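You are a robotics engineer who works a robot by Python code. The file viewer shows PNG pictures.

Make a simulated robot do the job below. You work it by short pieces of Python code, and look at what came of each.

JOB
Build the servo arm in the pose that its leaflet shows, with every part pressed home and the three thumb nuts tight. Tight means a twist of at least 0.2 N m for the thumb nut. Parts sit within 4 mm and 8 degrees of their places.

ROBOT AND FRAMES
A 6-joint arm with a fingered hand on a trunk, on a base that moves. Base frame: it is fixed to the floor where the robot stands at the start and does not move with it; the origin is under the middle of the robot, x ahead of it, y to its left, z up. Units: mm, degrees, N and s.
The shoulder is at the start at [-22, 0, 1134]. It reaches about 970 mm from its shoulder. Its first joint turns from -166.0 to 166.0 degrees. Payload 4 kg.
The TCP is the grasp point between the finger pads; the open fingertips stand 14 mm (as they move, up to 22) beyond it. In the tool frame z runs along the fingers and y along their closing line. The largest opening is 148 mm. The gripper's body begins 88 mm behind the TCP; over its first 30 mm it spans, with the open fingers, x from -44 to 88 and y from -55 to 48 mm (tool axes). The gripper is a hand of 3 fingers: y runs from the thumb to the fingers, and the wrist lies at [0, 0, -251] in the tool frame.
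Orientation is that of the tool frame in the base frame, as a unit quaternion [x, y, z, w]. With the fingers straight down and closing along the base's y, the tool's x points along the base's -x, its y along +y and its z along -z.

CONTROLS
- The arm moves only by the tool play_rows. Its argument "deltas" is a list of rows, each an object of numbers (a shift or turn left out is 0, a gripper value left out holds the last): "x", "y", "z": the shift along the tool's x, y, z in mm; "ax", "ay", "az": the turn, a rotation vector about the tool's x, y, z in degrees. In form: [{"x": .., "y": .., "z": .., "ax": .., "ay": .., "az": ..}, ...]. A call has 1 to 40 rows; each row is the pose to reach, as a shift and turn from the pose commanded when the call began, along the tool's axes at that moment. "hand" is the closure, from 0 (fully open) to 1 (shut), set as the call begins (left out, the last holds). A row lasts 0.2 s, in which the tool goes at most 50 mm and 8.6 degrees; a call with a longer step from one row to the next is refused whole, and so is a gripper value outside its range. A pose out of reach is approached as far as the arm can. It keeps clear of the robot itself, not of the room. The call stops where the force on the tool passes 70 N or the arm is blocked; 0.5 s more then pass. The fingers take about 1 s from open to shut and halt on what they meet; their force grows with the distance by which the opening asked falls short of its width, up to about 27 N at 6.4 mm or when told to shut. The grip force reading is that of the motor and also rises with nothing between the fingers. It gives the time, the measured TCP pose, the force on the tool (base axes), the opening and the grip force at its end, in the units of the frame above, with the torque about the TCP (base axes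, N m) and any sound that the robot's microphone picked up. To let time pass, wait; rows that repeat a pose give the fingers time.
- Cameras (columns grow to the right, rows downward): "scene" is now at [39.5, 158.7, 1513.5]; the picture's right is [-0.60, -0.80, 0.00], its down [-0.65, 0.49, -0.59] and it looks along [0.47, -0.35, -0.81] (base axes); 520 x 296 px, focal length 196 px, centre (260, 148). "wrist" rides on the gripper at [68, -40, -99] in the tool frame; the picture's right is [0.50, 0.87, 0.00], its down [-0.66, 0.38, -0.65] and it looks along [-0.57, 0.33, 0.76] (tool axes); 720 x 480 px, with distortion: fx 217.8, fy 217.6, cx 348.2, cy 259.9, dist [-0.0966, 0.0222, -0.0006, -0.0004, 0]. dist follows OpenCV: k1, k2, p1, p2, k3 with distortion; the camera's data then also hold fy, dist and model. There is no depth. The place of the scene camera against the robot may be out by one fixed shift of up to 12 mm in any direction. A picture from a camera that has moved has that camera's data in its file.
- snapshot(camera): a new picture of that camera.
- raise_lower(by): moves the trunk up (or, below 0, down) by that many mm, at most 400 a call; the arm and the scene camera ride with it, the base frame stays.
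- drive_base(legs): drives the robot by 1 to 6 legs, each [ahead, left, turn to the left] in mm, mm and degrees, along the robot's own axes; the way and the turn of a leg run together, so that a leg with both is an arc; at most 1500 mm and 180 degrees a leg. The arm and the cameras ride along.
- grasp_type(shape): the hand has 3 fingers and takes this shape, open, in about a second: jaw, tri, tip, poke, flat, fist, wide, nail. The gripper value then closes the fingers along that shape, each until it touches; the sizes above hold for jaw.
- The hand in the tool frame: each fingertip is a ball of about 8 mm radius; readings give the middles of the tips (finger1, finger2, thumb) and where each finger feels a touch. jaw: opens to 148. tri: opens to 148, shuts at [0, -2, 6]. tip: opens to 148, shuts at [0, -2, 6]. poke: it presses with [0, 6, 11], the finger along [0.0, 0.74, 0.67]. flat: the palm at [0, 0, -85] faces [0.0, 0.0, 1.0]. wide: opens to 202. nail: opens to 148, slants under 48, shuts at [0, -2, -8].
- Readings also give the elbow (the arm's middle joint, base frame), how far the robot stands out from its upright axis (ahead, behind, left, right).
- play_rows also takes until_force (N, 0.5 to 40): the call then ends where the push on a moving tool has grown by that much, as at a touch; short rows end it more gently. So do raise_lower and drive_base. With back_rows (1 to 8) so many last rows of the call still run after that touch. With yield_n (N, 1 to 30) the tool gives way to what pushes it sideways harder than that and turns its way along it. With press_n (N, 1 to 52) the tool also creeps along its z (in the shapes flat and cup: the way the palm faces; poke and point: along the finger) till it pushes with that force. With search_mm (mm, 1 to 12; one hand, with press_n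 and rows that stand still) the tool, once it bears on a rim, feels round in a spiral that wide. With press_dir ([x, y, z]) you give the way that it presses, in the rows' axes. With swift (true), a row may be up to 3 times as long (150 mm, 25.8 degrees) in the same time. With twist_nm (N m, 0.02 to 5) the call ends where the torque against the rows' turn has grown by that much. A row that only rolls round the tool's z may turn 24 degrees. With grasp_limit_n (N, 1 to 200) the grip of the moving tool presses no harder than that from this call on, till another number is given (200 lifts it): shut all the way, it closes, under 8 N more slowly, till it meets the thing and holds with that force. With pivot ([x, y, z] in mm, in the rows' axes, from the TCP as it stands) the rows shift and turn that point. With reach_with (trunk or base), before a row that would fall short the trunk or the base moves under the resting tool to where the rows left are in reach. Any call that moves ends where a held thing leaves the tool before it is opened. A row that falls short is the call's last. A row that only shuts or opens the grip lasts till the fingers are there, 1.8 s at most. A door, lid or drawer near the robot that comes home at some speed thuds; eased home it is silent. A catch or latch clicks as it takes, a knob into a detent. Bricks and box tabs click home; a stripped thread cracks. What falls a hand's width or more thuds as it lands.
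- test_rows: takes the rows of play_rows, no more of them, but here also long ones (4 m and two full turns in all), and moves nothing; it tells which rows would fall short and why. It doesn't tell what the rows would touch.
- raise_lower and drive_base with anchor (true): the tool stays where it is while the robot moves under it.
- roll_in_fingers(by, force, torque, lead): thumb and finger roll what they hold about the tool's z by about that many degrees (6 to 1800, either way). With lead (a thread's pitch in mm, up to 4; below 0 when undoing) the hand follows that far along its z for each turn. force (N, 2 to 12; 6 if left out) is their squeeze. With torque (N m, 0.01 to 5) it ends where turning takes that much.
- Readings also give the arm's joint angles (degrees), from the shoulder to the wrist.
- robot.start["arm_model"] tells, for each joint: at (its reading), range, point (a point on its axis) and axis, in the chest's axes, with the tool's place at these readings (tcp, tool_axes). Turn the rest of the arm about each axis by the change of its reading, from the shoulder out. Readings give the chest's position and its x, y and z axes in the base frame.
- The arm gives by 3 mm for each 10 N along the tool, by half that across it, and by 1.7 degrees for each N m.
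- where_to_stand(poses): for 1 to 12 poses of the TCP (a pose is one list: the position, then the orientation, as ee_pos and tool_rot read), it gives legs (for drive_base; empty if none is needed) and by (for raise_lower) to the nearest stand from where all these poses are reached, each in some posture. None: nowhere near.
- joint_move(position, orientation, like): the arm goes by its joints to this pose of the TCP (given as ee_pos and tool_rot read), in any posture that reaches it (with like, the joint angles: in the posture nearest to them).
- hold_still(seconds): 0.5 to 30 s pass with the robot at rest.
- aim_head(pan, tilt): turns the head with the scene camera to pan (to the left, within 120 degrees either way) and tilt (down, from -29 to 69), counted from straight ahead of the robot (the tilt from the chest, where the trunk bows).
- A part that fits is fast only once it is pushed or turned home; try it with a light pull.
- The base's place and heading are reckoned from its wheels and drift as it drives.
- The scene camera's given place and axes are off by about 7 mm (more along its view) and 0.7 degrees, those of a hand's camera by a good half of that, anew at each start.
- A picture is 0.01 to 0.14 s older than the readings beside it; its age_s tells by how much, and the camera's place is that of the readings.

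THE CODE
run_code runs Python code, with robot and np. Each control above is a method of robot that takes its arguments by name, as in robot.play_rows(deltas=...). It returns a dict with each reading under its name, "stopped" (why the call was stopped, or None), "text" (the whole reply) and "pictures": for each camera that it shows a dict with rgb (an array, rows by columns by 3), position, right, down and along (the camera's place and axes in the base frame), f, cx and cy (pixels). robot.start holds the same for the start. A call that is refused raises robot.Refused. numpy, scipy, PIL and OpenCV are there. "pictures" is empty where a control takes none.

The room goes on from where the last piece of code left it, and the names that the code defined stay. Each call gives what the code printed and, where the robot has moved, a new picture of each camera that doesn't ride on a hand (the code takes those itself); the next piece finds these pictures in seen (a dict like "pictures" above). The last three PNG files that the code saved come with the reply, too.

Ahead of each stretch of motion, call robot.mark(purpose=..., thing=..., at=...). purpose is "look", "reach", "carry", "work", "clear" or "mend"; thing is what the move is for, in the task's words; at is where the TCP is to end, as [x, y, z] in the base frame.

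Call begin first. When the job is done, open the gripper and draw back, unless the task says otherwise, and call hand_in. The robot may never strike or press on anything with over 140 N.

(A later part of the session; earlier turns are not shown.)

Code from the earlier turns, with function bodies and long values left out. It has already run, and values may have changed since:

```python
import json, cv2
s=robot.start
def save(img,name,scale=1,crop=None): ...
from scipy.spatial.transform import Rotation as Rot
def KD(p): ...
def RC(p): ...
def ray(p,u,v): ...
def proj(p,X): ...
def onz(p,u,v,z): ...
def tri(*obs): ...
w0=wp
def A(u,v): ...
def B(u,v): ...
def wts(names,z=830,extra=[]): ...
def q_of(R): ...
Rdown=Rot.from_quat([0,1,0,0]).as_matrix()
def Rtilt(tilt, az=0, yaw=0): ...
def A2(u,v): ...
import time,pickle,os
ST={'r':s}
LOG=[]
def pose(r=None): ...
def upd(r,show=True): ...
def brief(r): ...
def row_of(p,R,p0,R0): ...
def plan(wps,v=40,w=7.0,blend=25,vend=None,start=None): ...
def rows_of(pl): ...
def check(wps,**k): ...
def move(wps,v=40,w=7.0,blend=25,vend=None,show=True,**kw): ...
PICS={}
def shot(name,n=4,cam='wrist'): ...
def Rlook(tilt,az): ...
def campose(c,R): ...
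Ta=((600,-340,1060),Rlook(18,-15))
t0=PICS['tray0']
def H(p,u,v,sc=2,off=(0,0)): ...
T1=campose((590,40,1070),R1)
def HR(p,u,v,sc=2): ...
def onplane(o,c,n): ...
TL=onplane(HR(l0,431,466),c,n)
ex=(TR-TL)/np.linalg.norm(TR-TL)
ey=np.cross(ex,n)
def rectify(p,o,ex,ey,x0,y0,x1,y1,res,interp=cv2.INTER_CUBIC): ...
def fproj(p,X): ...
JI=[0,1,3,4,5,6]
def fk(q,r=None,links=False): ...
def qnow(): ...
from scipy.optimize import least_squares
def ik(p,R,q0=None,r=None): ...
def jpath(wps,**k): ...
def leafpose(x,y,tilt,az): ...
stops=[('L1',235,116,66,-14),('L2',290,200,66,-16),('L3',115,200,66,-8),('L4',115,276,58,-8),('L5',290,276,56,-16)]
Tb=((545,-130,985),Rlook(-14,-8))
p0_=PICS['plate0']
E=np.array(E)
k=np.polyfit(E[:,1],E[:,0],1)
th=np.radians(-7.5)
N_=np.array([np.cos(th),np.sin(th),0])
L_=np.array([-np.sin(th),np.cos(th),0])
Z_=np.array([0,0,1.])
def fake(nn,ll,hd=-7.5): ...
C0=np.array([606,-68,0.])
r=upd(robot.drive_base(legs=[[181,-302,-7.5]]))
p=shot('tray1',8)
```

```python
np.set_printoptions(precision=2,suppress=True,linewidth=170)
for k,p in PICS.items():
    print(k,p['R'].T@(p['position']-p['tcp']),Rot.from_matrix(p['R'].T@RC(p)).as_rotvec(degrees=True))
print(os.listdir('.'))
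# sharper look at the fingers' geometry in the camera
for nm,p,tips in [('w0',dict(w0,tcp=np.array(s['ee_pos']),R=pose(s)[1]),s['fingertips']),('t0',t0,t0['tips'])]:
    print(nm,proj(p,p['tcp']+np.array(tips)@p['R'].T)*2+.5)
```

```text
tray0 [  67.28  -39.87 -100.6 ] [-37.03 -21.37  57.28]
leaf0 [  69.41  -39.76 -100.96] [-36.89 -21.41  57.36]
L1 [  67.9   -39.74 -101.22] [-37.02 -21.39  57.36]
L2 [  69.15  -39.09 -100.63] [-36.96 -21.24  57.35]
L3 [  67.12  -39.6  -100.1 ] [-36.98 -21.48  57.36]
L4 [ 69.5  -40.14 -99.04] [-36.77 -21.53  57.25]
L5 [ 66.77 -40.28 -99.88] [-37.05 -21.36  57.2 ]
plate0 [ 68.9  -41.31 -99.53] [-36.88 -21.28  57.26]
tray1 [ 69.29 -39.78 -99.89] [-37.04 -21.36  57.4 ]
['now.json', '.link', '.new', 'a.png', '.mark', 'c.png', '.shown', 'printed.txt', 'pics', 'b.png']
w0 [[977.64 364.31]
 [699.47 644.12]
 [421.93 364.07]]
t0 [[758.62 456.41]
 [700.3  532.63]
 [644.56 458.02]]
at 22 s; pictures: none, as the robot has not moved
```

```python
Rtc=Rot.from_matrix([p['R'].T@RC(p) for p in PICS.values()]).mean().as_matrix()
ttc=np.mean([p['R'].T@(p['position']-p['tcp']) for p in PICS.values()],0); print(ttc)
tg=[Ta[0],T1[0]]+[leafpose(*a[1:])[0] for a in stops]+[Tb[0],None]
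mv=[l for l in LOG if 'ee_pos' in l]
for (k,p),l,t in zip(PICS.items(),mv,tg):
    Rc=RC(p)@Rtc.T; pc=p['position']-Rc@ttc
    pf,Rf=fk(np.array(l['joint angles'])[JI],l)
    t=pc if t is None else t
    print(k,'read',p['tcp']-t,'cam',pc-t,'fk',pf-t,'rot read-cam',Rot.from_matrix(Rc.T@p['R']).as_rotvec(degrees=True),'fk-cam',Rot.from_matrix(Rc.T@Rf).as_rotvec(degrees=True))
for i in range(3):
    q=robot.snapshot(camera='wrist'); print(q['pictures']['wrist']['position'],q['pictures']['wrist']['along']*100,q['text'][:200])
```

```text
[  68.37  -39.95 -100.2 ]
tray0 read [-0.6 -0.5 -0.4] cam [ 0.15 -1.09  0.39] fk [ 0.69  0.32 -0.03] rot read-cam [0.05 0.04 0.04] fk-cam [ 0.06  0.05 -0.03]
leaf0 read [ 0.66 -1.62  1.28] cam [-0.34 -0.94  1.02] fk [ 1.55 -1.14  1.93] rot read-cam [-0.06 -0.02 -0.06] fk-cam [-0.   -0.15 -0.08]
L1 read [-1.49 -0.44 -1.24] cam [-2.22 -0.3  -0.24] fk [ 0.08  0.   -0.67] rot read-cam [ 0.06  0.03 -0.04] fk-cam [ 0.02  0.02 -0.07]
L2 read [1.09 1.25 1.45] cam [1.02 2.68 1.25] fk [2.24 2.15 1.09] rot read-cam [ 0.07 -0.12  0.01] fk-cam [-0.04 -0.13  0.08]
L3 read [ 1.31  0.17 -0.75] cam [ 1.79 -0.4   0.49] fk [ 1.91 -0.13 -0.71] rot read-cam [-0.01  0.08 -0.07] fk-cam [ 0.09  0.   -0.17]
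L4 read [-0.01 -0.27  1.5 ] cam [ 0.44 -0.33 -0.19] fk [ 0.9   0.08 -0.31] rot read-cam [-0.23  0.04 -0.01] fk-cam [-0.03 -0.03  0.02]
L5 read [-1.76 -1.04 -0.09] cam [-1.09 -2.15  0.9 ] fk [0.29 0.15 0.03] rot read-cam [0.05 0.06 0.12] fk-cam [-0.   -0.03  0.03]
plate0 read [0.4 0.1 0. ] cam [-1.19 -0.47 -0.48] fk [ 1.64 -0.52  0.57] rot read-cam [-0.04 -0.11  0.07] fk-cam [-0.06  0.    0.05]
tray1 read [ 0.46 -0.83  0.08] cam [0. 0. 0.] fk [ 0.85 -1.54 -0.64] rot read-cam [ 0.1   0.   -0.07] fk-cam [ 0.03 -0.05 -0.11]
[ 631.4 -502.8 1101.3] [ 43.38 -12.51 -89.22] taken
[ 631.4 -502.8 1101.3] [ 43.38 -12.51 -89.22] taken
[ 631.4 -502.8 1101.3] [ 43.38 -12.51 -89.22] taken
at 22 s; pictures: none, as the robot has not moved
```

```python
def bestpose(l,p=None):
    pr,Rr=pose(l); pf,Rf=fk(np.array(l['joint angles'])[JI],l)
    pf=pf-1.1*np.array(l['chest axes'][0])
    Ps=[pr,pf];Rs=[Rr,Rf]
    if p is not None:
        Rc=RC(p)@Rtc.T; Rs.append(Rc); Rm=Rot.from_matrix(Rs).mean().as_matrix(); Ps.append(p['position']-Rm@ttc)
    return np.mean(Ps,0),Rot.from_matrix(Rs).mean().as_matrix()
for (k,p),l in zip(PICS.items(),mv):
    p['tcp'],p['R']=bestpose(l,p); p['stand']=2 if k=='tray1' else 1
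HE=dict(t=ttc.copy(),R=Rtc.copy())
def setcam(p):
    p['position']=p['tcp']+p['R']@HE['t']; M=p['R']@HE['R']; p['right'],p['down'],p['along']=M[:,0],M[:,1],M[:,2]
for p in PICS.values(): setcam(p)
# finger mask for the shut hand
mask=np.zeros((480,720),np.uint8)
poly=np.array([[215,0],[1165,0],[1120,130],[985,420],[950,480],[810,525],[620,525],[480,470],[310,150]])
cv2.fillPoly(mask,[np.stack([719-poly[:,0]//2,479-poly[:,1]//2],1).astype(np.int32)],255)
res=2.0
def rect_gray(p):
    xs=np.arange(0,425,1/res);ys=np.arange(0,295,1/res)
    G=TL+xs[None,:,None]*ex+ys[:,None,None]*ey
    uv=fproj(p,G.reshape(-1,3)).reshape(len(ys),len(xs),2).astype(np.float32)
    g=cv2.remap(p['f32'].mean(2),uv[...,0],uv[...,1],cv2.INTER_CUBIC)
    ok=(uv[...,0]>4)&(uv[...,0]<715)&(uv[...,1]>4)&(uv[...,1]<475)&(cv2.remap(mask,uv[...,0],uv[...,1],cv2.INTER_NEAREST)==0)
    bg=cv2.GaussianBlur(cv2.dilate(g,np.ones((31,31))),(0,0),8)
    return cv2.GaussianBlur(g/np.maximum(bg,10),(0,0),1.5),cv2.erode(ok.astype(np.uint8),np.ones((35,35)))
names=['leaf0','L1','L2','L3','L4','L5','plate0','tray0']
RG={k:rect_gray(PICS[k]) for k in names}
OBS={}
def subpix(r):
    _,mx,_,(x,y)=cv2.minMaxLoc(r)
    if x in(0,r.shape[1]-1) or y in (0,r.shape[0]-1): return None
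    f=lambda a,b,c:0.5*(a-c)/(a-2*b+c)
    return mx,x+f(*r[y,x-1:x+2]),y+f(*r[y-1:y+2,x])
done=np.zeros_like(RG['L1'][1])
for ref in ['L5','L4','L2','L3','L1']:
    g,ok=RG[ref]
    fs=cv2.goodFeaturesToTrack(g,40,0.08,28,mask=ok&(1-done),blockSize=15)
    for x,y in fs[:,0].astype(int):
        if min(x,y)<36 or x>g.shape[1]-36 or y>g.shape[0]-36: continue
        T=g[y-15:y+16,x-15:x+16]; o={}
        for k in names:
            h,ok2=RG[k]
            if not ok2[y,x]: continue
            m=subpix(cv2.matchTemplate(h[y-35:y+36,x-35:x+36],T,cv2.TM_CCOEFF_NORMED))
            if m and m[0]>0.88: o[k]=fproj(PICS[k],TL+(x+m[1]-20)/res*ex+(y+m[2]-20)/res*ey)[0]
        if len(o)>=2: OBS['lf%d_%d'%(x,y)]=o; cv2.circle(done,(int(x),int(y)),20,1,-1)
print(len(OBS),{k:sum(k in o for o in OBS.values()) for k in names})
t1=PICS['tray1']
def zoomgrid(items,name,half=22,sc=7,cols=5,gamma=1.0):
    tiles=[]
    for lab,p,u,v in items:
        M=np.array([[sc,0,half*sc-u*sc],[0,sc,half*sc-v*sc]],float)
        t=cv2.warpAffine(p['f32'],M,(2*half*sc,2*half*sc),flags=cv2.INTER_CUBIC).clip(0,255); t=(255*(t/255)**gamma).astype(np.uint8)
        c=half*sc
        for a,b in[(-9,-3),(3,9)]:
            cv2.line(t,(c+a,c),(c+b,c),(255,0,255),1);cv2.line(t,(c,c+a),(c,c+b),(255,0,255),1)
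        cv2.putText(t,lab,(3,14),0,0.5,(255,0,0),1); tiles.append(t)
    while len(tiles)%cols: tiles.append(tiles[0]*0)
    save(np.vstack([np.hstack(tiles[i:i+cols]) for i in range(0,len(tiles),cols)]),name)
def blob(p,u,v,rad,kind):
    """centroid of a coloured blob near u,v"""
    f=p['f32'];x0,y0=int(round(u))-rad,int(round(v))-rad; w=f[max(y0,0):y0+2*rad+1,max(x0,0):x0+2*rad+1]
    R_,G_,B_=w[...,0],w[...,1],w[...,2]
    sg={'g':G_-np.maximum(R_,B_),'r':R_-np.maximum(G_,B_),'y':np.minimum(R_,G_)-B_,'o':R_-B_,'dark':-w.mean(2),'light':w.mean(2)}[kind]
    lo=np.median(np.r_[sg[0],sg[-1],sg[:,0],sg[:,-1]]); hi=np.percentile(sg,99)
    m=np.clip((sg-lo)/(hi-lo)*2.5-0.6,0,1); yy,xx=np.mgrid[:m.shape[0],:m.shape[1]]
    return np.array([max(x0,0)+(m*xx).sum()/m.sum(),max(y0,0)+(m*yy).sum()/m.sum()])
man={'gstripe':('g',9,[HR(p0_,1103,329),H(t0,573,350),HR(t1,672,560)]),
 'ycap':('y',14,[HR(p0_,982,459),H(t0,735,144),HR(t1,429,818)]),
 'ocap':('o',14,[HR(p0_,1105,461),H(t0,572,166),HR(t1,612,802)]),
 'rcap':('r',16,[H(t0,820,135),HR(t1,335,828)]),
 'rstripe':('r',16,[H(t0,686,329),HR(t1,527,581)]),
 'ystripe':('y',15,[H(t0,781,372),HR(t1,424,512)]),
 'nut3hole':('dark',5,[HR(p0_,1161,514),H(t0,509,82),HR(t1,642,916)]),
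 'coneL':('light',5,[HR(p0_,1195,481),H(t0,456,158),HR(t1,746,817)])}
inv={id(p):k for k,p in PICS.items()}; it=[]
for nm,(kind,rad,l) in man.items():
    OBS[nm]={}
    for p,u,v in l:
        uv=blob(p,u,v,rad,kind); OBS[nm][inv[id(p)]]=uv; it.append((nm,p,*uv))
zoomgrid(it,'a.png',half=18,sc=6,cols=7)
```

```text
145 {'leaf0': 117, 'L1': 51, 'L2': 62, 'L3': 67, 'L4': 66, 'L5': 48, 'plate0': 2, 'tray0': 95}
at 22 s; pictures: a.png
```

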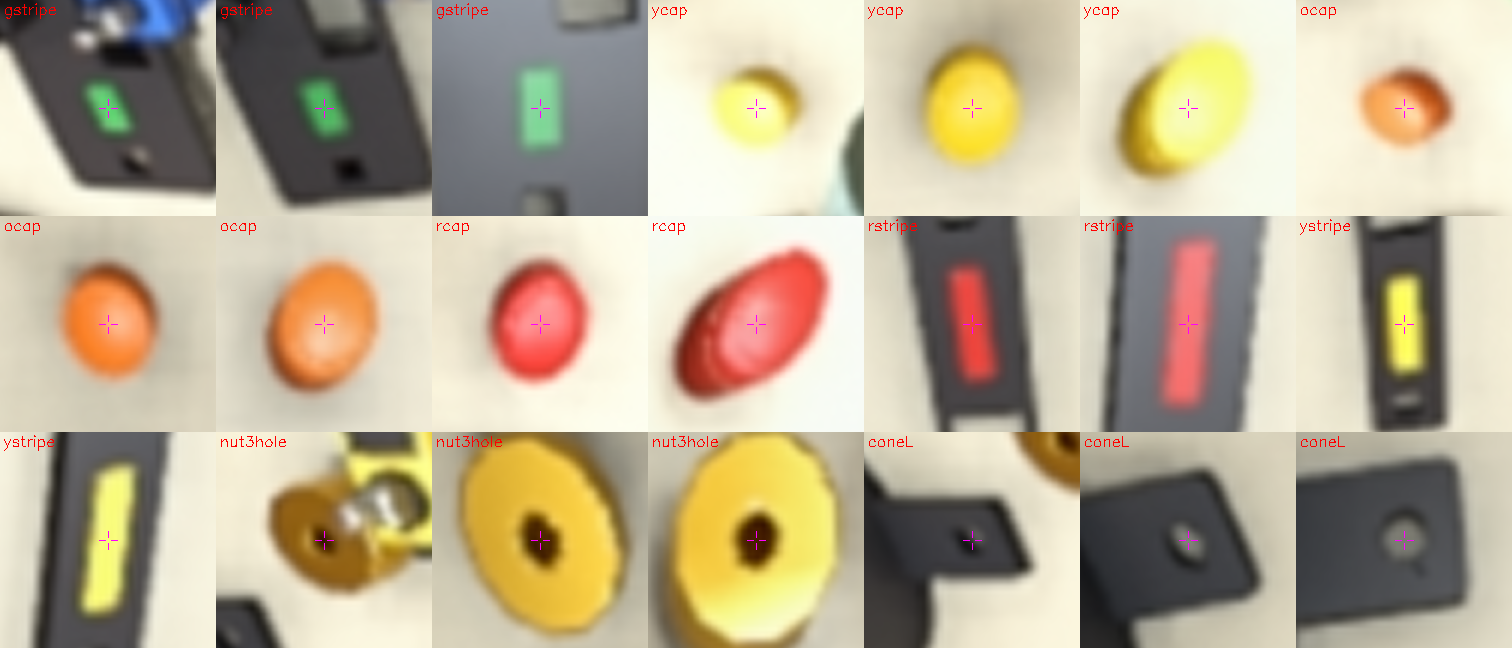

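```python
K_,D_=KD(t0)
def undist(uv): return cv2.undistortPointsIter(np.array(uv,float).reshape(-1,1,2),K_,D_,None,None,(cv2.TERM_CRITERIA_COUNT|cv2.TERM_CRITERIA_EPS,200,1e-10))[:,0]
def dproj(c):
    x=c[:,0]/c[:,2];y=c[:,1]/c[:,2];r2=x*x+y*y;k=1+D_[0]*r2+D_[1]*r2*r2
    return np.stack([K_[0,0]*(x*k+2*D_[2]*x*y+D_[3]*(r2+2*x*x))+K_[0,2],K_[1,1]*(y*k+D_[2]*(r2+2*y*y)+2*D_[3]*x*y)+K_[1,2]],1)
for p in PICS.values(): p['tcp0'],p['R0']=p['tcp'].copy(),p['R'].copy()
PT={}
def BA(sig=0.3,show=True):
    ob={k:o for k,o in OBS.items() if len(o)>=2}
    pn=sorted({k for o in ob.values() for k in o}); pts=list(ob)
    pi=np.array([pn.index(k) for n_ in pts for k in ob[n_]]); xi=np.array([i for i,n_ in enumerate(pts) for k in ob[n_]])
    uv=np.array([ob[n_][k] for n_ in pts for k in ob[n_]]); nr=np.c_[undist(uv),np.ones(len(uv))]; nr/=np.linalg.norm(nr,axis=1)[:,None]
    sg=np.array([0.45 if n_.startswith('lf') else sig for n_ in pts for k in ob[n_]])
    T0=np.array([PICS[k]['tcp0'] for k in pn]);R0=np.array([PICS[k]['R0'] for k in pn]);st=np.array([PICS[k]['stand']==1 for k in pn])
    def unpack(x):
        t=ttc+x[:3];Rh=Rtc@Rot.from_rotvec(x[3:6],degrees=True).as_matrix()
        d=x[9:].reshape(-1,6);T=T0+d[:,:3];R=Rot.from_rotvec(d[:,3:],degrees=True).as_matrix()@R0
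        Rb=Rot.from_euler('z',x[8],degrees=True).as_matrix(); c=np.array([600,-300,0.])
        T[st]=(T[st]-c)@Rb.T+c+[x[6],x[7],0];R[st]=Rb@R[st]
        return t,Rh,T,R,d
    def core(x):
        t,Rh,T,R,d=unpack(x);C=T+R@t;M=R@Rh
        dd=np.einsum('nij,nj->ni',M[pi],nr);Pm=np.eye(3)-dd[:,:,None]*dd[:,None,:];w=np.ones(len(uv))
        for it in range(2):
            A_=np.zeros((len(pts),3,3));b=np.zeros((len(pts),3))
            np.add.at(A_,xi,Pm*w[:,None,None]);np.add.at(b,xi,np.einsum('nij,nj->ni',Pm,C[pi])*w[:,None])
            X=np.linalg.solve(A_,b[...,None])[...,0]; w=1e4/((X[xi]-C[pi])**2).sum(1)
        e=dproj(np.einsum('nji,nj->ni',M[pi],X[xi]-C[pi]))-uv
        return e,X,d
    def f(x):
        e,X,d=core(x); e=e/sg[:,None]; e=e/(1+(e**2).sum(1,keepdims=True)/9)**0.25
        return np.r_[e.ravel(),x[:3]/3,x[3:6]/0.4,x[6:8]/15,x[8]/1.5,(d[:,:3]/0.35).ravel(),(d[:,3:]/0.04).ravel()]
    z=least_squares(f,np.zeros(9+6*len(pn)),diff_step=None,x_scale=np.r_[[1]*3,[.2]*3,1,1,.2,([.3]*3+[.05]*3)*len(pn)])
    t,Rh,T,R,d=unpack(z.x);e,X,_=core(z.x);sd=np.sqrt(np.diag(np.linalg.inv(z.jac.T@z.jac)))
    HE['t'],HE['R']=t,Rh
    for i,k in enumerate(pn): PICS[k]['tcp'],PICS[k]['R']=T[i],R[i]
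    for p in PICS.values(): setcam(p)
    PT.update(dict(zip(pts,X)))
    if show:
        print('cam t',t,'+-',sd[:3],'rot',z.x[3:6],'+-',sd[3:6],'base',z.x[6:9])
        for i,k in enumerate(pn): print(' ',k,d[i],'rms',np.sqrt((e[pi==i]**2).mean()).round(2),(pi==i).sum())
    return z
z=BA()
for k in man: print(k,PT[k])
for nm,p,tips in [('t0',t0,t0['tips'])]:
    print(nm,proj(p,p['tcp']+np.array(tips)@p['R'].T)*2+.5)
```

```text
cam t [ 64.79 -35.14 -94.38] +- [0.96 1.82 0.53] rot [0.09 0.08 0.03] +- [0.09 0.06 0.05] base [-2.28 -1.96 -0.09]
  L1 [ 0.28 -0.13 -0.14 -0.01 -0.    0.04] rms 0.1 51
  L2 [-0.06 -0.61  0.    0.06 -0.04  0.02] rms 0.08 62
  L3 [-0.21  0.25 -0.16 -0.01 -0.02 -0.05] rms 0.11 67
  L4 [ 0.21  0.06  0.52 -0.09 -0.01 -0.  ] rms 0.11 66
  L5 [-0.15 -0.03 -0.15 -0.01 -0.01  0.  ] rms 0.09 48
  leaf0 [-0.13  0.25 -0.09  0.03  0.01  0.  ] rms 0.09 117
  plate0 [-0.04  0.05 -0.07 -0.01  0.01  0.01] rms 0.16 7
  tray0 [ 0.09  0.15  0.19  0.03  0.05 -0.01] rms 0.16 103
  tray1 [ 0.    0.   -0.1  -0.01  0.   -0.  ] rms 0.09 8
gstripe [ 698.77 -475.31  818.22]
ycap [ 596.47 -315.78  810.5 ]
ocap [ 580.25 -414.99  810.59]
rcap [ 604.73 -265.92  810.3 ]
rstripe [ 711.68 -380.05  809.8 ]
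ystripe [ 777.11 -309.25  809.35]
nut3hole [ 533.22 -424.78  821.81]
coneL [ 555.36 -483.07  807.19]
t0 [[751.79 455.78]
 [691.18 536.56]
 [630.47 457.64]]
at 22 s; pictures: none, as the robot has not moved
```

```python
EX=-L_;EY=N_
def T2(X): X=np.array(X,float); return np.stack([X@EX,X@EY,X[...,2]],-1)   # bench coordinates: right, ahead, up
def W2(x,y,z): return x*EX+y*EY+z*Z_
def topview(p,x0,x1,y0,y1,z,res,grid=10,gamma=1.0,lab=True):
    im=rectify(p,z*Z_,EX,-EY,x0,-y1,x1,-y0,res); im=np.ascontiguousarray((255*(im/255.)**gamma).astype(np.uint8))
    if grid:
        for x in np.arange(np.ceil(x0/grid)*grid,x1,grid):
            for y in np.arange(np.ceil(y0/grid)*grid,y1,grid):
                cv2.circle(im,(int(round((x-x0)*res)),int(round((y1-y)*res))),1,(255,0,255),-1)
        st=grid*max(1,int(np.ceil(40/(grid*res))))
        for x in np.arange(np.ceil(x0/st)*st,x1,st): cv2.putText(im,'%d'%x,(int((x-x0)*res)-12,12),0,0.4,(255,0,0),1)
        for y in np.arange(np.ceil(y0/st)*st,y1,st): cv2.putText(im,'%d'%y,(0,int((y1-y)*res)+4),0,0.4,(255,0,0),1)
    return im
save(topview(t1,130,620,500,940,809,2.8,20),'a.png')
save(topview(t0,130,620,500,940,809,2.8,20),'b.png')
save(topview(p0_,130,620,500,940,809,2.8,20),'c.png')
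```

```text
at 22 s; pictures: a.png, b.png, c.png
```

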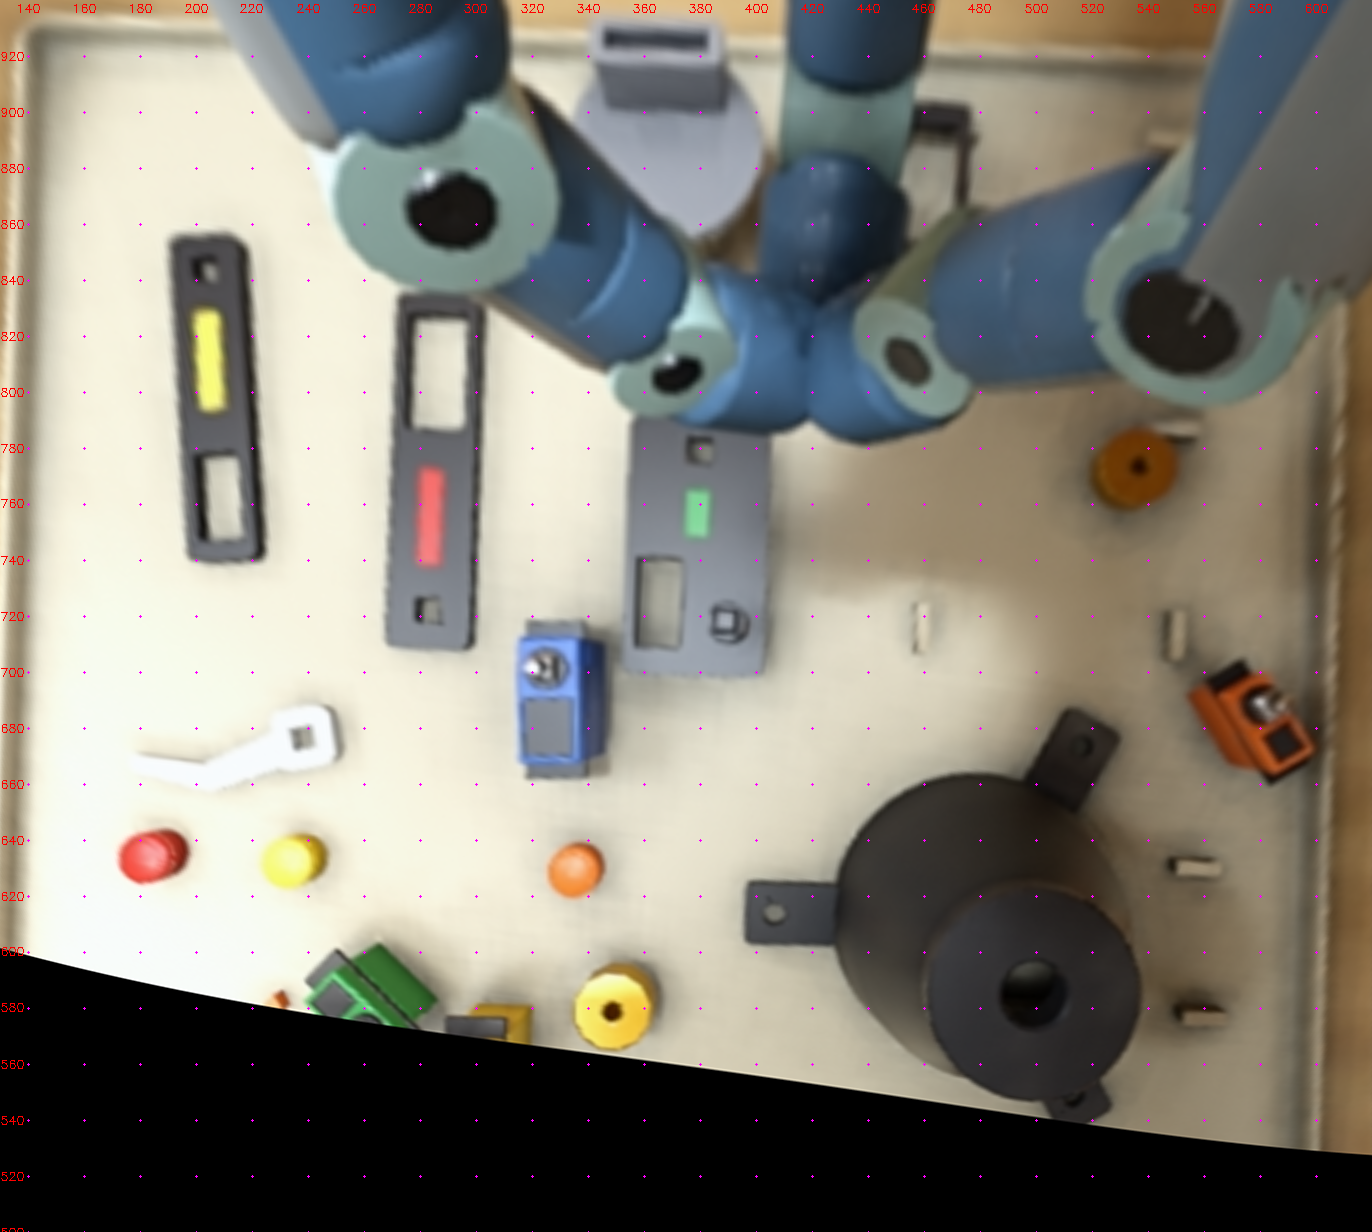

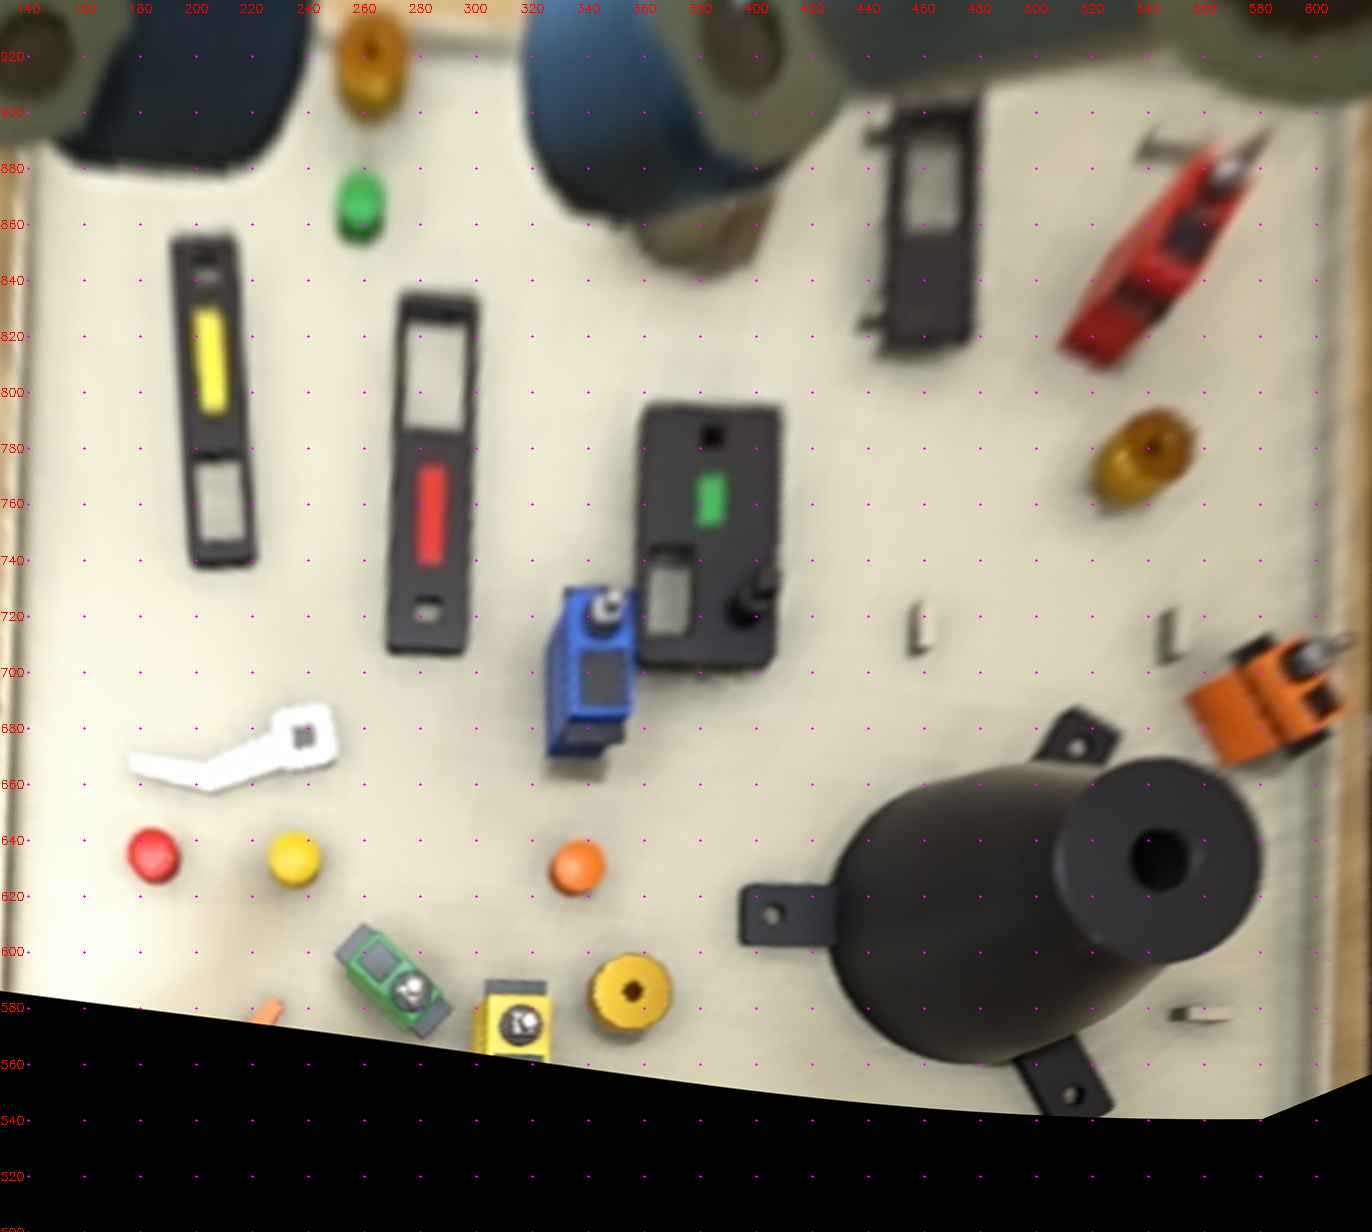

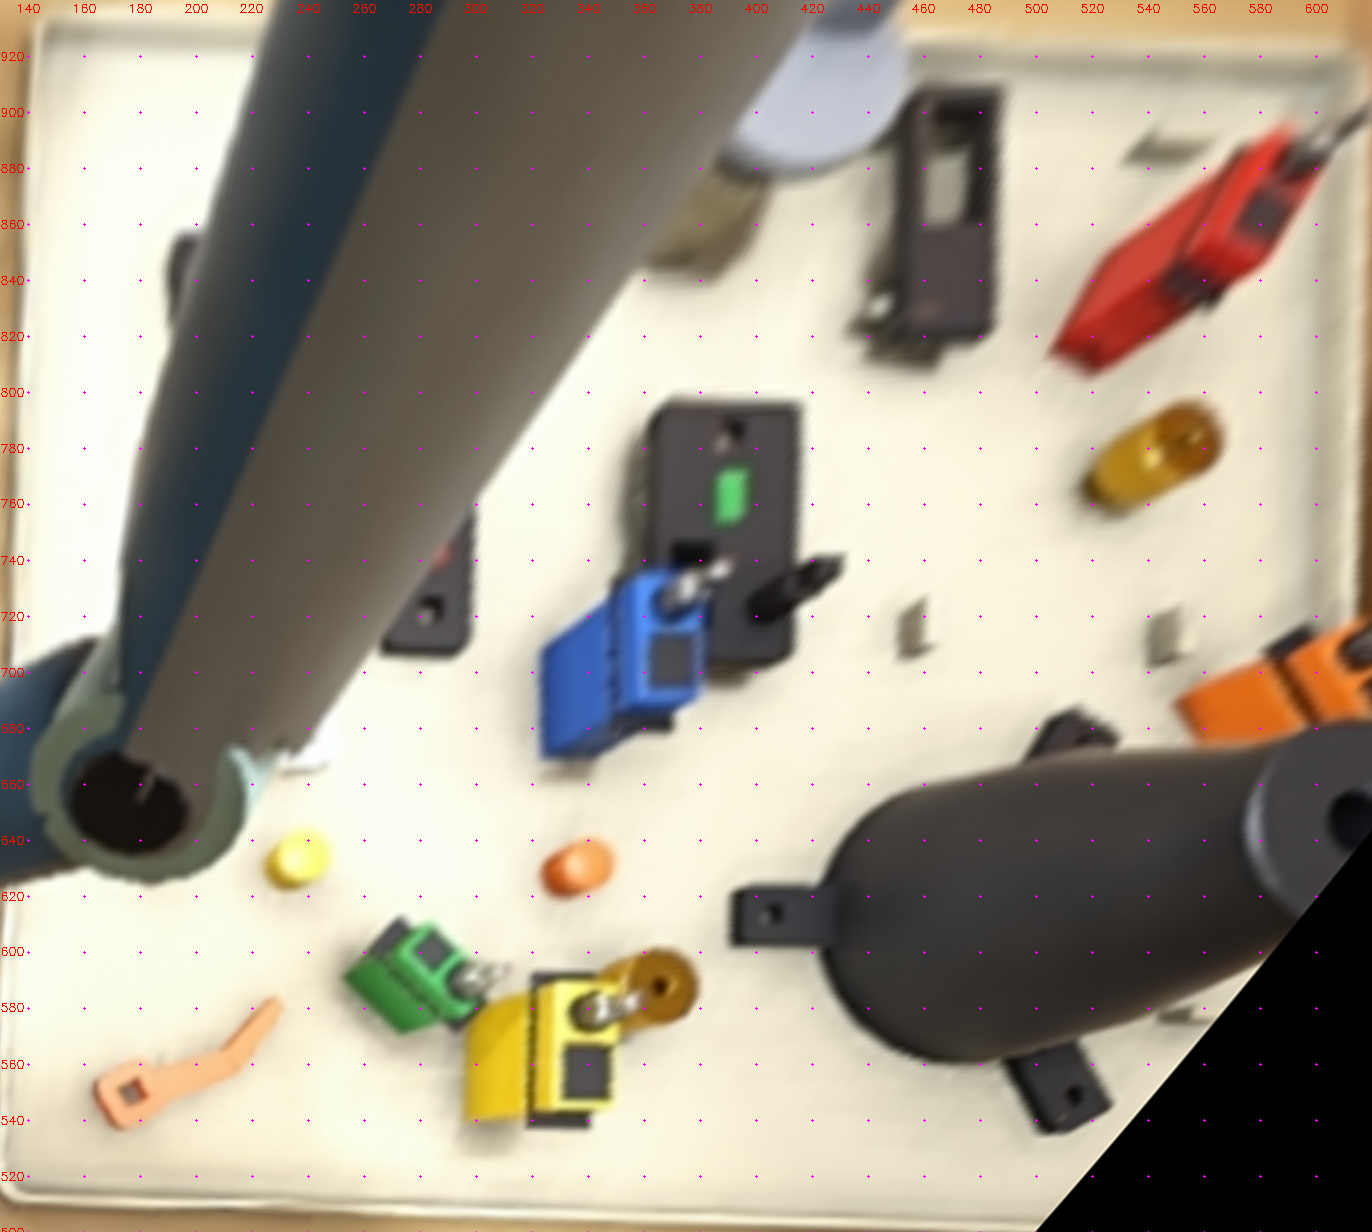

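```python
def multi(ps,x0,x1,y0,y1,zs,res,name,grid=5,gamma=1.0):
    save(np.vstack([np.hstack([topview(p,x0,x1,y0,y1,z,res,grid,gamma) for p in ps]) for z in zs]),name)
multi([t1,t0,p0_],305,365,655,725,[842,832],8,'a.png')
def crop(p,X,half=40,sc=8,gamma=1.0):
    u,v=fproj(p,X)[0]; M=np.array([[-sc,0,half*sc+u*sc],[0,-sc,half*sc+v*sc]],float)
    t=cv2.warpAffine(p['f32'],M,(int(2*half*sc),int(2*half*sc)),flags=cv2.INTER_CUBIC).clip(0,255); return np.ascontiguousarray((255*(t/255)**gamma).astype(np.uint8)),M
save(np.hstack([crop(p,W2(334,690,828),32,8)[0] for p in (t1,t0,p0_)]),'b.png')
```

```text
at 22 s; pictures: a.png, b.png
```

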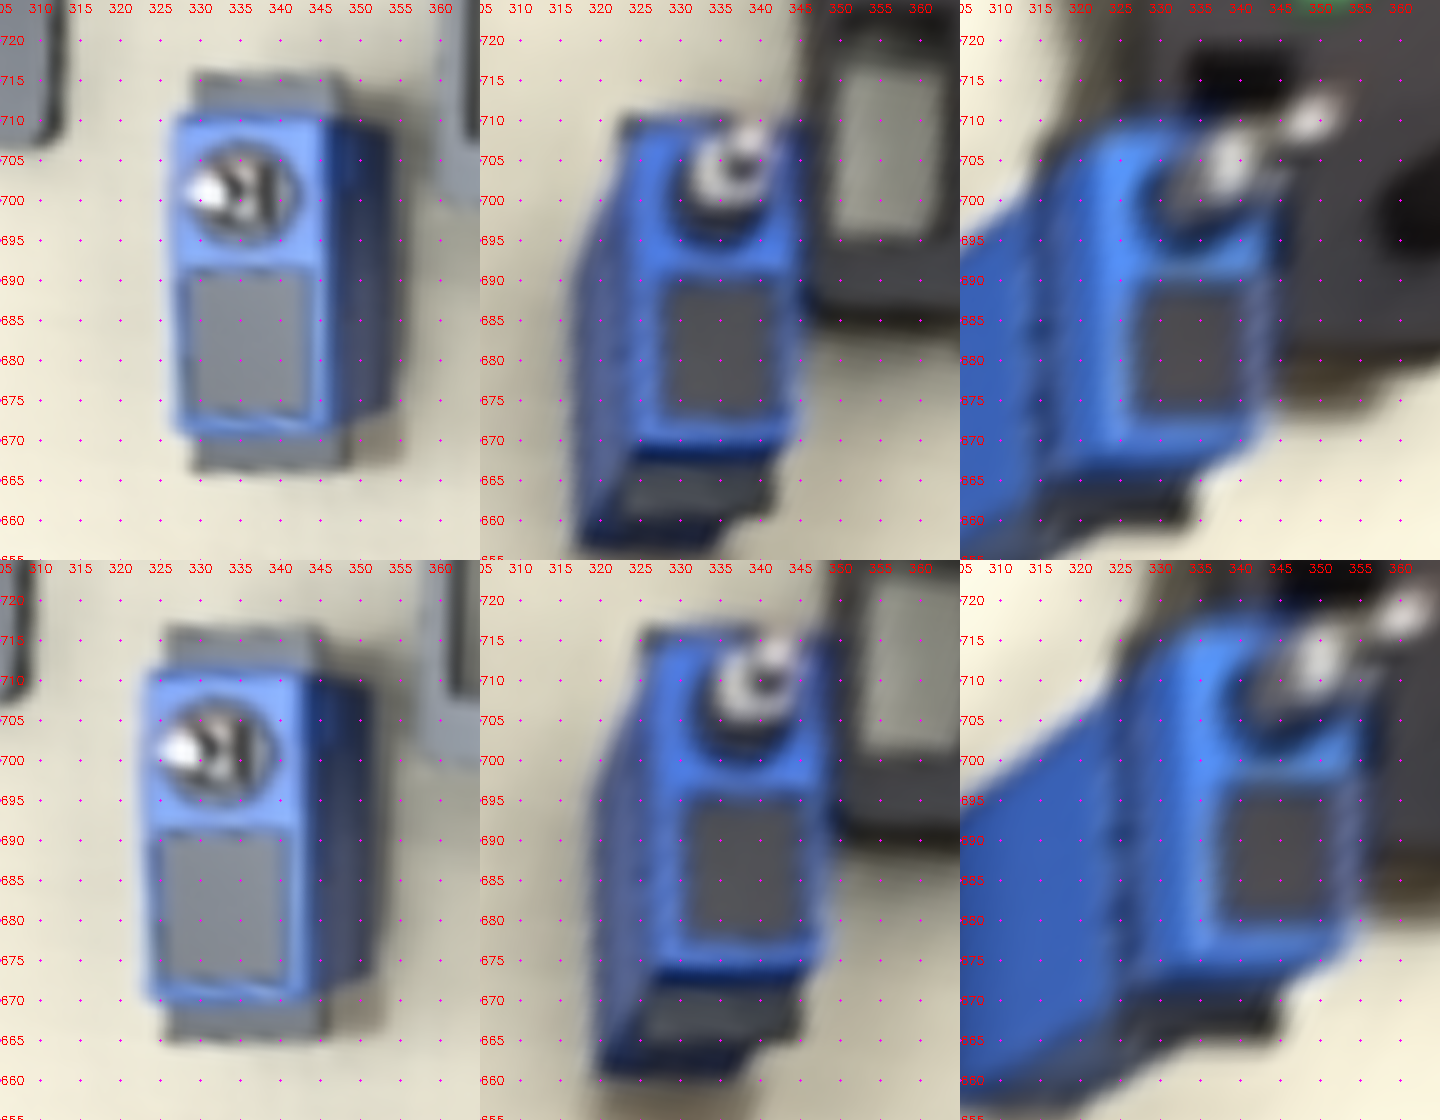

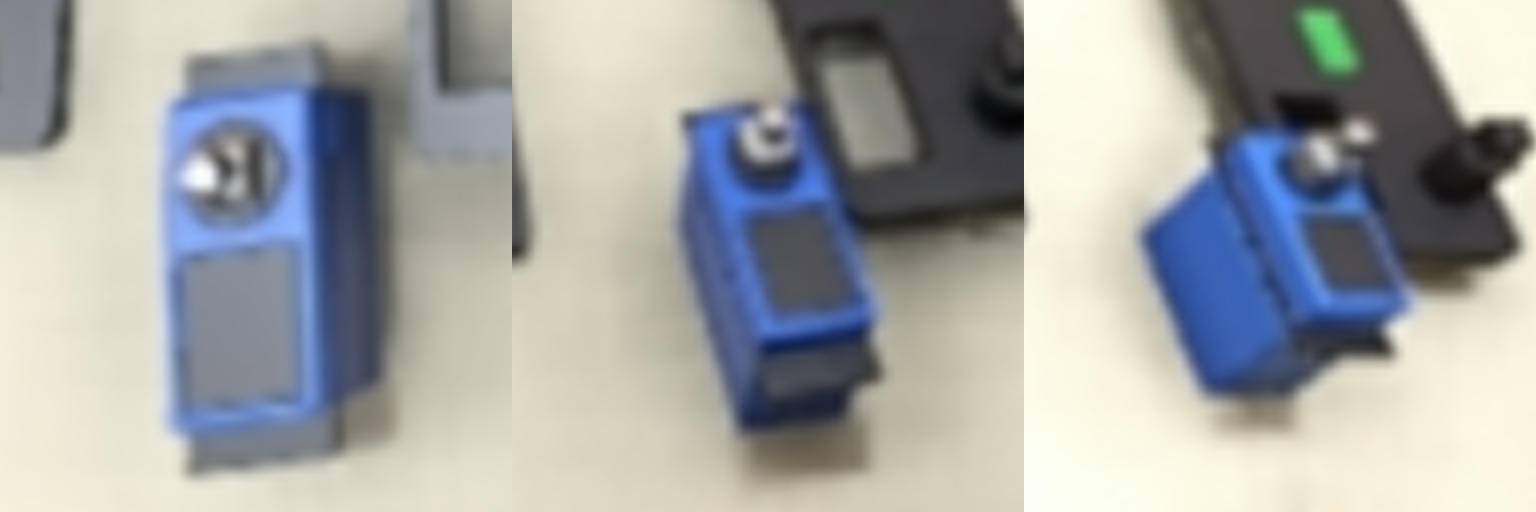

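```python
w0['f32']=w0['rgb'].astype(np.float32)
def toolray(u,v,t=None,R=None):
    n_=undist([[u,v]])[0]; d=(HE['R'] if R is None else R)@np.r_[n_,1]; return (HE['t'] if t is None else t),d/np.linalg.norm(d)
rt=np.array([0.5,0.866,0]); 
it=[];pairs=[]
for p,l in [(w0,[((343,491),(1108,493),24),((377,370),(1052,370),14)]),(t0,[((472,502),(961,507),21),((614,466),(836,444),10)])]:
    for a,b,rad in l:
        ua=blob(p,*H(p,*a)[1:],rad,'dark');ub=blob(p,*H(p,*b)[1:],rad,'dark');pairs.append((ua,ub)); it+=[('',p,*ua),('',p,*ub)]
zoomgrid(it,'a.png',half=26,sc=6,cols=4)
for ua,ub in pairs:
    # thumb disc lies in plane x=+h, finger1 disc in mirrored plane; solve for sideways offset
    def f(x):
        t=HE['t']-rt*(HE['t']@rt)+rt*x[0]
        o,d=toolray(*ua,t);Pa=o+d*(11-o[0])/d[0]
        Pb=Pa-2*rt*(Pa@rt); return dproj(((Pb-t)@HE['R'])[None])[0]-ub,Pa
    z=least_squares(lambda x:f(x)[0],[0.]); print('offset',z.x,'res',z.fun,'thumb disc at',f(z.x)[1])
```

```text
offset [-4.69] res [ 0.03 -3.13] thumb disc at [ 11.   -64.13 -50.8 ]
offset [-3.86] res [-0.03  0.63] thumb disc at [ 11.   -74.98 -22.57]
offset [-3.42] res [ 0.01 -4.24] thumb disc at [ 11.   -48.91 -45.97]
offset [-6.24] res [-0.07  8.72] thumb disc at [ 11.   -31.85 -20.17]
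at 22 s; pictures: a.png
```

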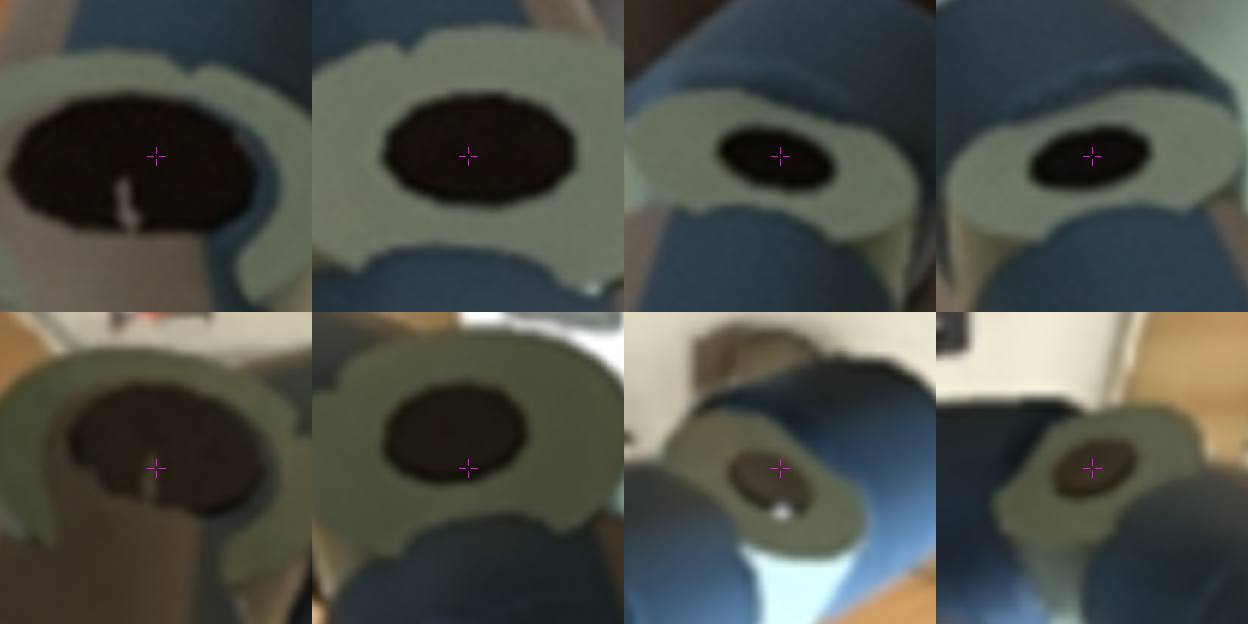

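```python
import inspect
LATP=[-4.0,0.4]
def BA(sig=0.3,show=True,keys=None):
    ob={k:o for k,o in OBS.items() if len(o)>=2}
    pn=sorted({k for o in ob.values() for k in o}); pts=list(ob)
    pi=np.array([pn.index(k) for n_ in pts for k in ob[n_]]); xi=np.array([i for i,n_ in enumerate(pts) for k in ob[n_]])
    uv=np.array([ob[n_][k] for n_ in pts for k in ob[n_]]); nr=np.c_[undist(uv),np.ones(len(uv))]; nr/=np.linalg.norm(nr,axis=1)[:,None]
    sg=np.array([0.45 if n_.startswith('lf') else sig for n_ in pts for k in ob[n_]])
    T0=np.array([PICS[k]['tcp0'] for k in pn]);R0=np.array([PICS[k]['R0'] for k in pn]);st=np.array([PICS[k]['stand']==1 for k in pn])
    def unpack(x):
        t=ttc+x[:3];Rh=Rtc@Rot.from_rotvec(x[3:6],degrees=True).as_matrix()
        d=x[9:].reshape(-1,6);T=T0+d[:,:3];R=Rot.from_rotvec(d[:,3:],degrees=True).as_matrix()@R0
        Rb=Rot.from_euler('z',x[8],degrees=True).as_matrix(); c=np.array([600,-300,0.])
        T[st]=(T[st]-c)@Rb.T+c+[x[6],x[7],0];R[st]=Rb@R[st]
        return t,Rh,T,R,d
    def core(x):
        t,Rh,T,R,d=unpack(x);C=T+R@t;M=R@Rh
        dd=np.einsum('nij,nj->ni',M[pi],nr);Pm=np.eye(3)-dd[:,:,None]*dd[:,None,:];w=np.ones(len(uv))
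        for it in range(2):
            A_=np.zeros((len(pts),3,3));b=np.zeros((len(pts),3))
            np.add.at(A_,xi,Pm*w[:,None,None]);np.add.at(b,xi,np.einsum('nij,nj->ni',Pm,C[pi])*w[:,None])
            X=np.linalg.solve(A_,b[...,None])[...,0]; w=1e4/((X[xi]-C[pi])**2).sum(1)
        e=dproj(np.einsum('nji,nj->ni',M[pi],X[xi]-C[pi]))-uv
        return e,X,d
    def f(x):
        e,X,d=core(x); e=e/sg[:,None]; e=e/(1+(e**2).sum(1,keepdims=True)/9)**0.25
        return np.r_[e.ravel(),x[:3]/4,x[3:6]/0.4,x[6:8]/15,x[8]/1.5,(d[:,:3]/0.35).ravel(),(d[:,3:]/0.04).ravel(),((ttc+x[:3])@rt-LATP[0])/LATP[1]]
    z=least_squares(f,np.zeros(9+6*len(pn)),x_scale=np.r_[[1]*3,[.2]*3,1,1,.2,([.3]*3+[.05]*3)*len(pn)])
    t,Rh,T,R,d=unpack(z.x);e,X,_=core(z.x);sd=np.sqrt(np.diag(np.linalg.inv(z.jac.T@z.jac)))
    HE['t'],HE['R']=t,Rh
    for i,k in enumerate(pn): PICS[k]['tcp'],PICS[k]['R']=T[i],R[i]
    for p in PICS.values(): setcam(p)
    PT.update(dict(zip(pts,X)))
    print('cam t',t,'lat',(t@rt).round(2),'+-',sd[:3],'rot',z.x[3:6],'+-',sd[3:6],'base',z.x[6:9],'cost',z.cost.round(1))
    if show:
        for i,k in enumerate(pn): print(' ',k,d[i],'rms',np.sqrt((e[pi==i]**2).mean()).round(2),(pi==i).sum())
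    return z
z=BA()
for k in man: print(k,T2(PT[k]))
# commanded-pose bookkeeping
CMD={'p':t1['tcp'].copy(),'R':t1['R'].copy(),'n':1}
def pose(r=None):
    if r is None: return CMD['p'].copy(),CMD['R'].copy()
    return np.array(r['ee_pos'],float),Rot.from_quat(r['tool_rot']).as_matrix()
def meas(): return bestpose(ST['r'])
def resync():
    p,R=meas(); CMD.update(p=p,R=R,n=1)
def play(pl,show=True,**kw):
    r=upd(robot.play_rows(deltas=rows_of(pl),**kw),False)
    free=not r['stopped'] and not any(k in kw for k in('press_n','yield_n','search_mm'))
    p,R=meas()
    if free:
        CMD['p'],CMD['R']=pl[-1][0].copy(),pl[-1][1].copy()
        dv=p-CMD['p'];dr=Rot.from_matrix(R@CMD['R'].T).as_rotvec(degrees=True)
        if np.linalg.norm(r['wrist_force'])<2.2:
            if np.linalg.norm(dv)>2.5 or np.linalg.norm(dr)>0.6: CMD['n']=0
            CMD['n']=min(CMD['n']+1,5); CMD['p']+=dv/CMD['n']; CMD['R']=Rot.from_rotvec(dr/CMD['n'],degrees=True).as_matrix()@CMD['R']
    else:
        dv=p-pl[-1][0];dr=Rot.from_matrix(R@pl[-1][1].T).as_rotvec(degrees=True); resync(); CMD['n']=0
    if show:
        F=np.array(r['wrist_force']);Tq=np.array(r['torque'])
        print('t',r['time_s'],'bench',T2(p),'off',T2(dv),T2(dr),'F',T2(F),'T',T2(Tq),'open',r['opening'],'gf',r['grip_force'],'stop',r['stopped'])
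        known=('time_s','ee_pos','tool_rot','wrist_force','torque:','opening','grip_force','shape','elbow','trunk travel','robot x','stands out','chest','head pan','joints allow')
        for l in r['text'].split('\n'):
            if not l.startswith(known): print('   ',l)
    return r
def move(wps,v=40,w=7.0,blend=25,vend=None,show=True,**kw):
    pl=plan(wps,v,w,blend,vend)
    while pl:
        n=len(pl) if len(pl)<=40 else min(40,(len(pl)+1)//2)
        r=play(pl[:n],show,**kw); pl=pl[n:]
        if r['stopped']: break
    return r
def shot(name,n=6):
    ps=[robot.snapshot(camera='wrist')['pictures']['wrist'] for i in range(n)]
    p=dict(ps[-1]); p['f32']=np.mean([q['rgb'].astype(np.float32) for q in ps[1:]],0); p['rgb']=p['f32'].round().astype(np.uint8)
    p['tcp'],p['R']=bestpose(ST['r'],p); p['tcp0'],p['R0']=p['tcp'].copy(),p['R'].copy(); p['cmd']=pose(); p['tips']=np.array(ST['r']['fingertips']); p['stand']=2
    setcam(p); PICS[name]=p; return p
def Rd(psi): return Rot.from_euler('z',psi-7.5,degrees=True).as_matrix()@Rdown   # fingers down, yaw against the bench
def clo(r): return float(np.clip(1-2*(r-8)/148,0,1))   # closure for a tip-centre radius r
def ok(wps,**k):
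    rows=rows_of(plan(wps,**k)); n=len(rows)
    r=robot.test_rows(deltas=rows if n<=40 else [rows[int(i)] for i in np.linspace(0,n-1,40)])
    if 'every row' not in r['text']: print(r['text']); return False
    return True
def go(purpose,thing,wps,v=40,w=7.0,blend=25,vend=None,**kw):
    if not ok(wps,v=v,w=w,blend=blend): raise RuntimeError('not in reach')
    robot.mark(purpose=purpose,thing=thing,at=[float(x) for x in wps[-1][0]]); return move(wps,v,w,blend,vend,**kw)
go('reach','blue servo',[(W2(341.3,690.7,890),Rd(0))],hand=clo(36))
p=shot('blue0'); save(p['rgb'][::-1,::-1],'a.png',2)
```

```text
cam t [ 62.32 -40.36 -93.85] lat -3.79 +- [0.5  0.45 0.51] rot [0.09 0.01 0.05] +- [0.09 0.06 0.05] base [-2.28 -2.6  -0.06] cost 53.8
  L1 [ 0.39 -0.23 -0.17 -0.02 -0.    0.04] rms 0.1 51
  L2 [ 0.15 -0.64 -0.07  0.05 -0.04  0.02] rms 0.09 62
  L3 [-0.48  0.23 -0.14 -0.02 -0.02 -0.06] rms 0.11 67
  L4 [ 0.03  0.13  0.58 -0.09 -0.01 -0.  ] rms 0.11 66
  L5 [ 0.11 -0.08 -0.18 -0.01 -0.   -0.01] rms 0.09 48
  leaf0 [-0.37  0.35 -0.1   0.04  0.01  0.  ] rms 0.09 117
  plate0 [-0.11  0.06 -0.05 -0.    0.01  0.  ] rms 0.16 7
  tray0 [ 0.27  0.17  0.22  0.05  0.05 -0.02] rms 0.16 103
  tray1 [ 0.    0.   -0.09 -0.01  0.   -0.  ] rms 0.09 8
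gstripe [386.06 753.31 818.75]
ycap [241.62 631.59 810.87]
ocap [341.78 628.38 811.11]
rcap [191.3  633.3  810.69]
rstripe [290.27 753.74 810.27]
ystripe [211.85 809.26 809.77]
nut3hole [357.53 583.15 822.32]
coneL [412.27 612.57 807.79]
t 24.0 bench [341.29 690.47 889.97] off [-0.01 -0.23 -0.03] [ 0.1  -0.16  0.26] F [-0.05 -0.41 -0.2 ] T [-0.02 -0.    0.01] open 55.4 gf 0.0 stop None
    fingertips: [[30.3, 17.3, 6.0], [-31.6, 17.2, 5.4], [0.6, -35.6, 5.4]]
    joint angles: [5.2, 34.1, 0.0, 101.4, 0.9, 37.4, -96.3]
at 24 s; pictures: scene, a.png
```

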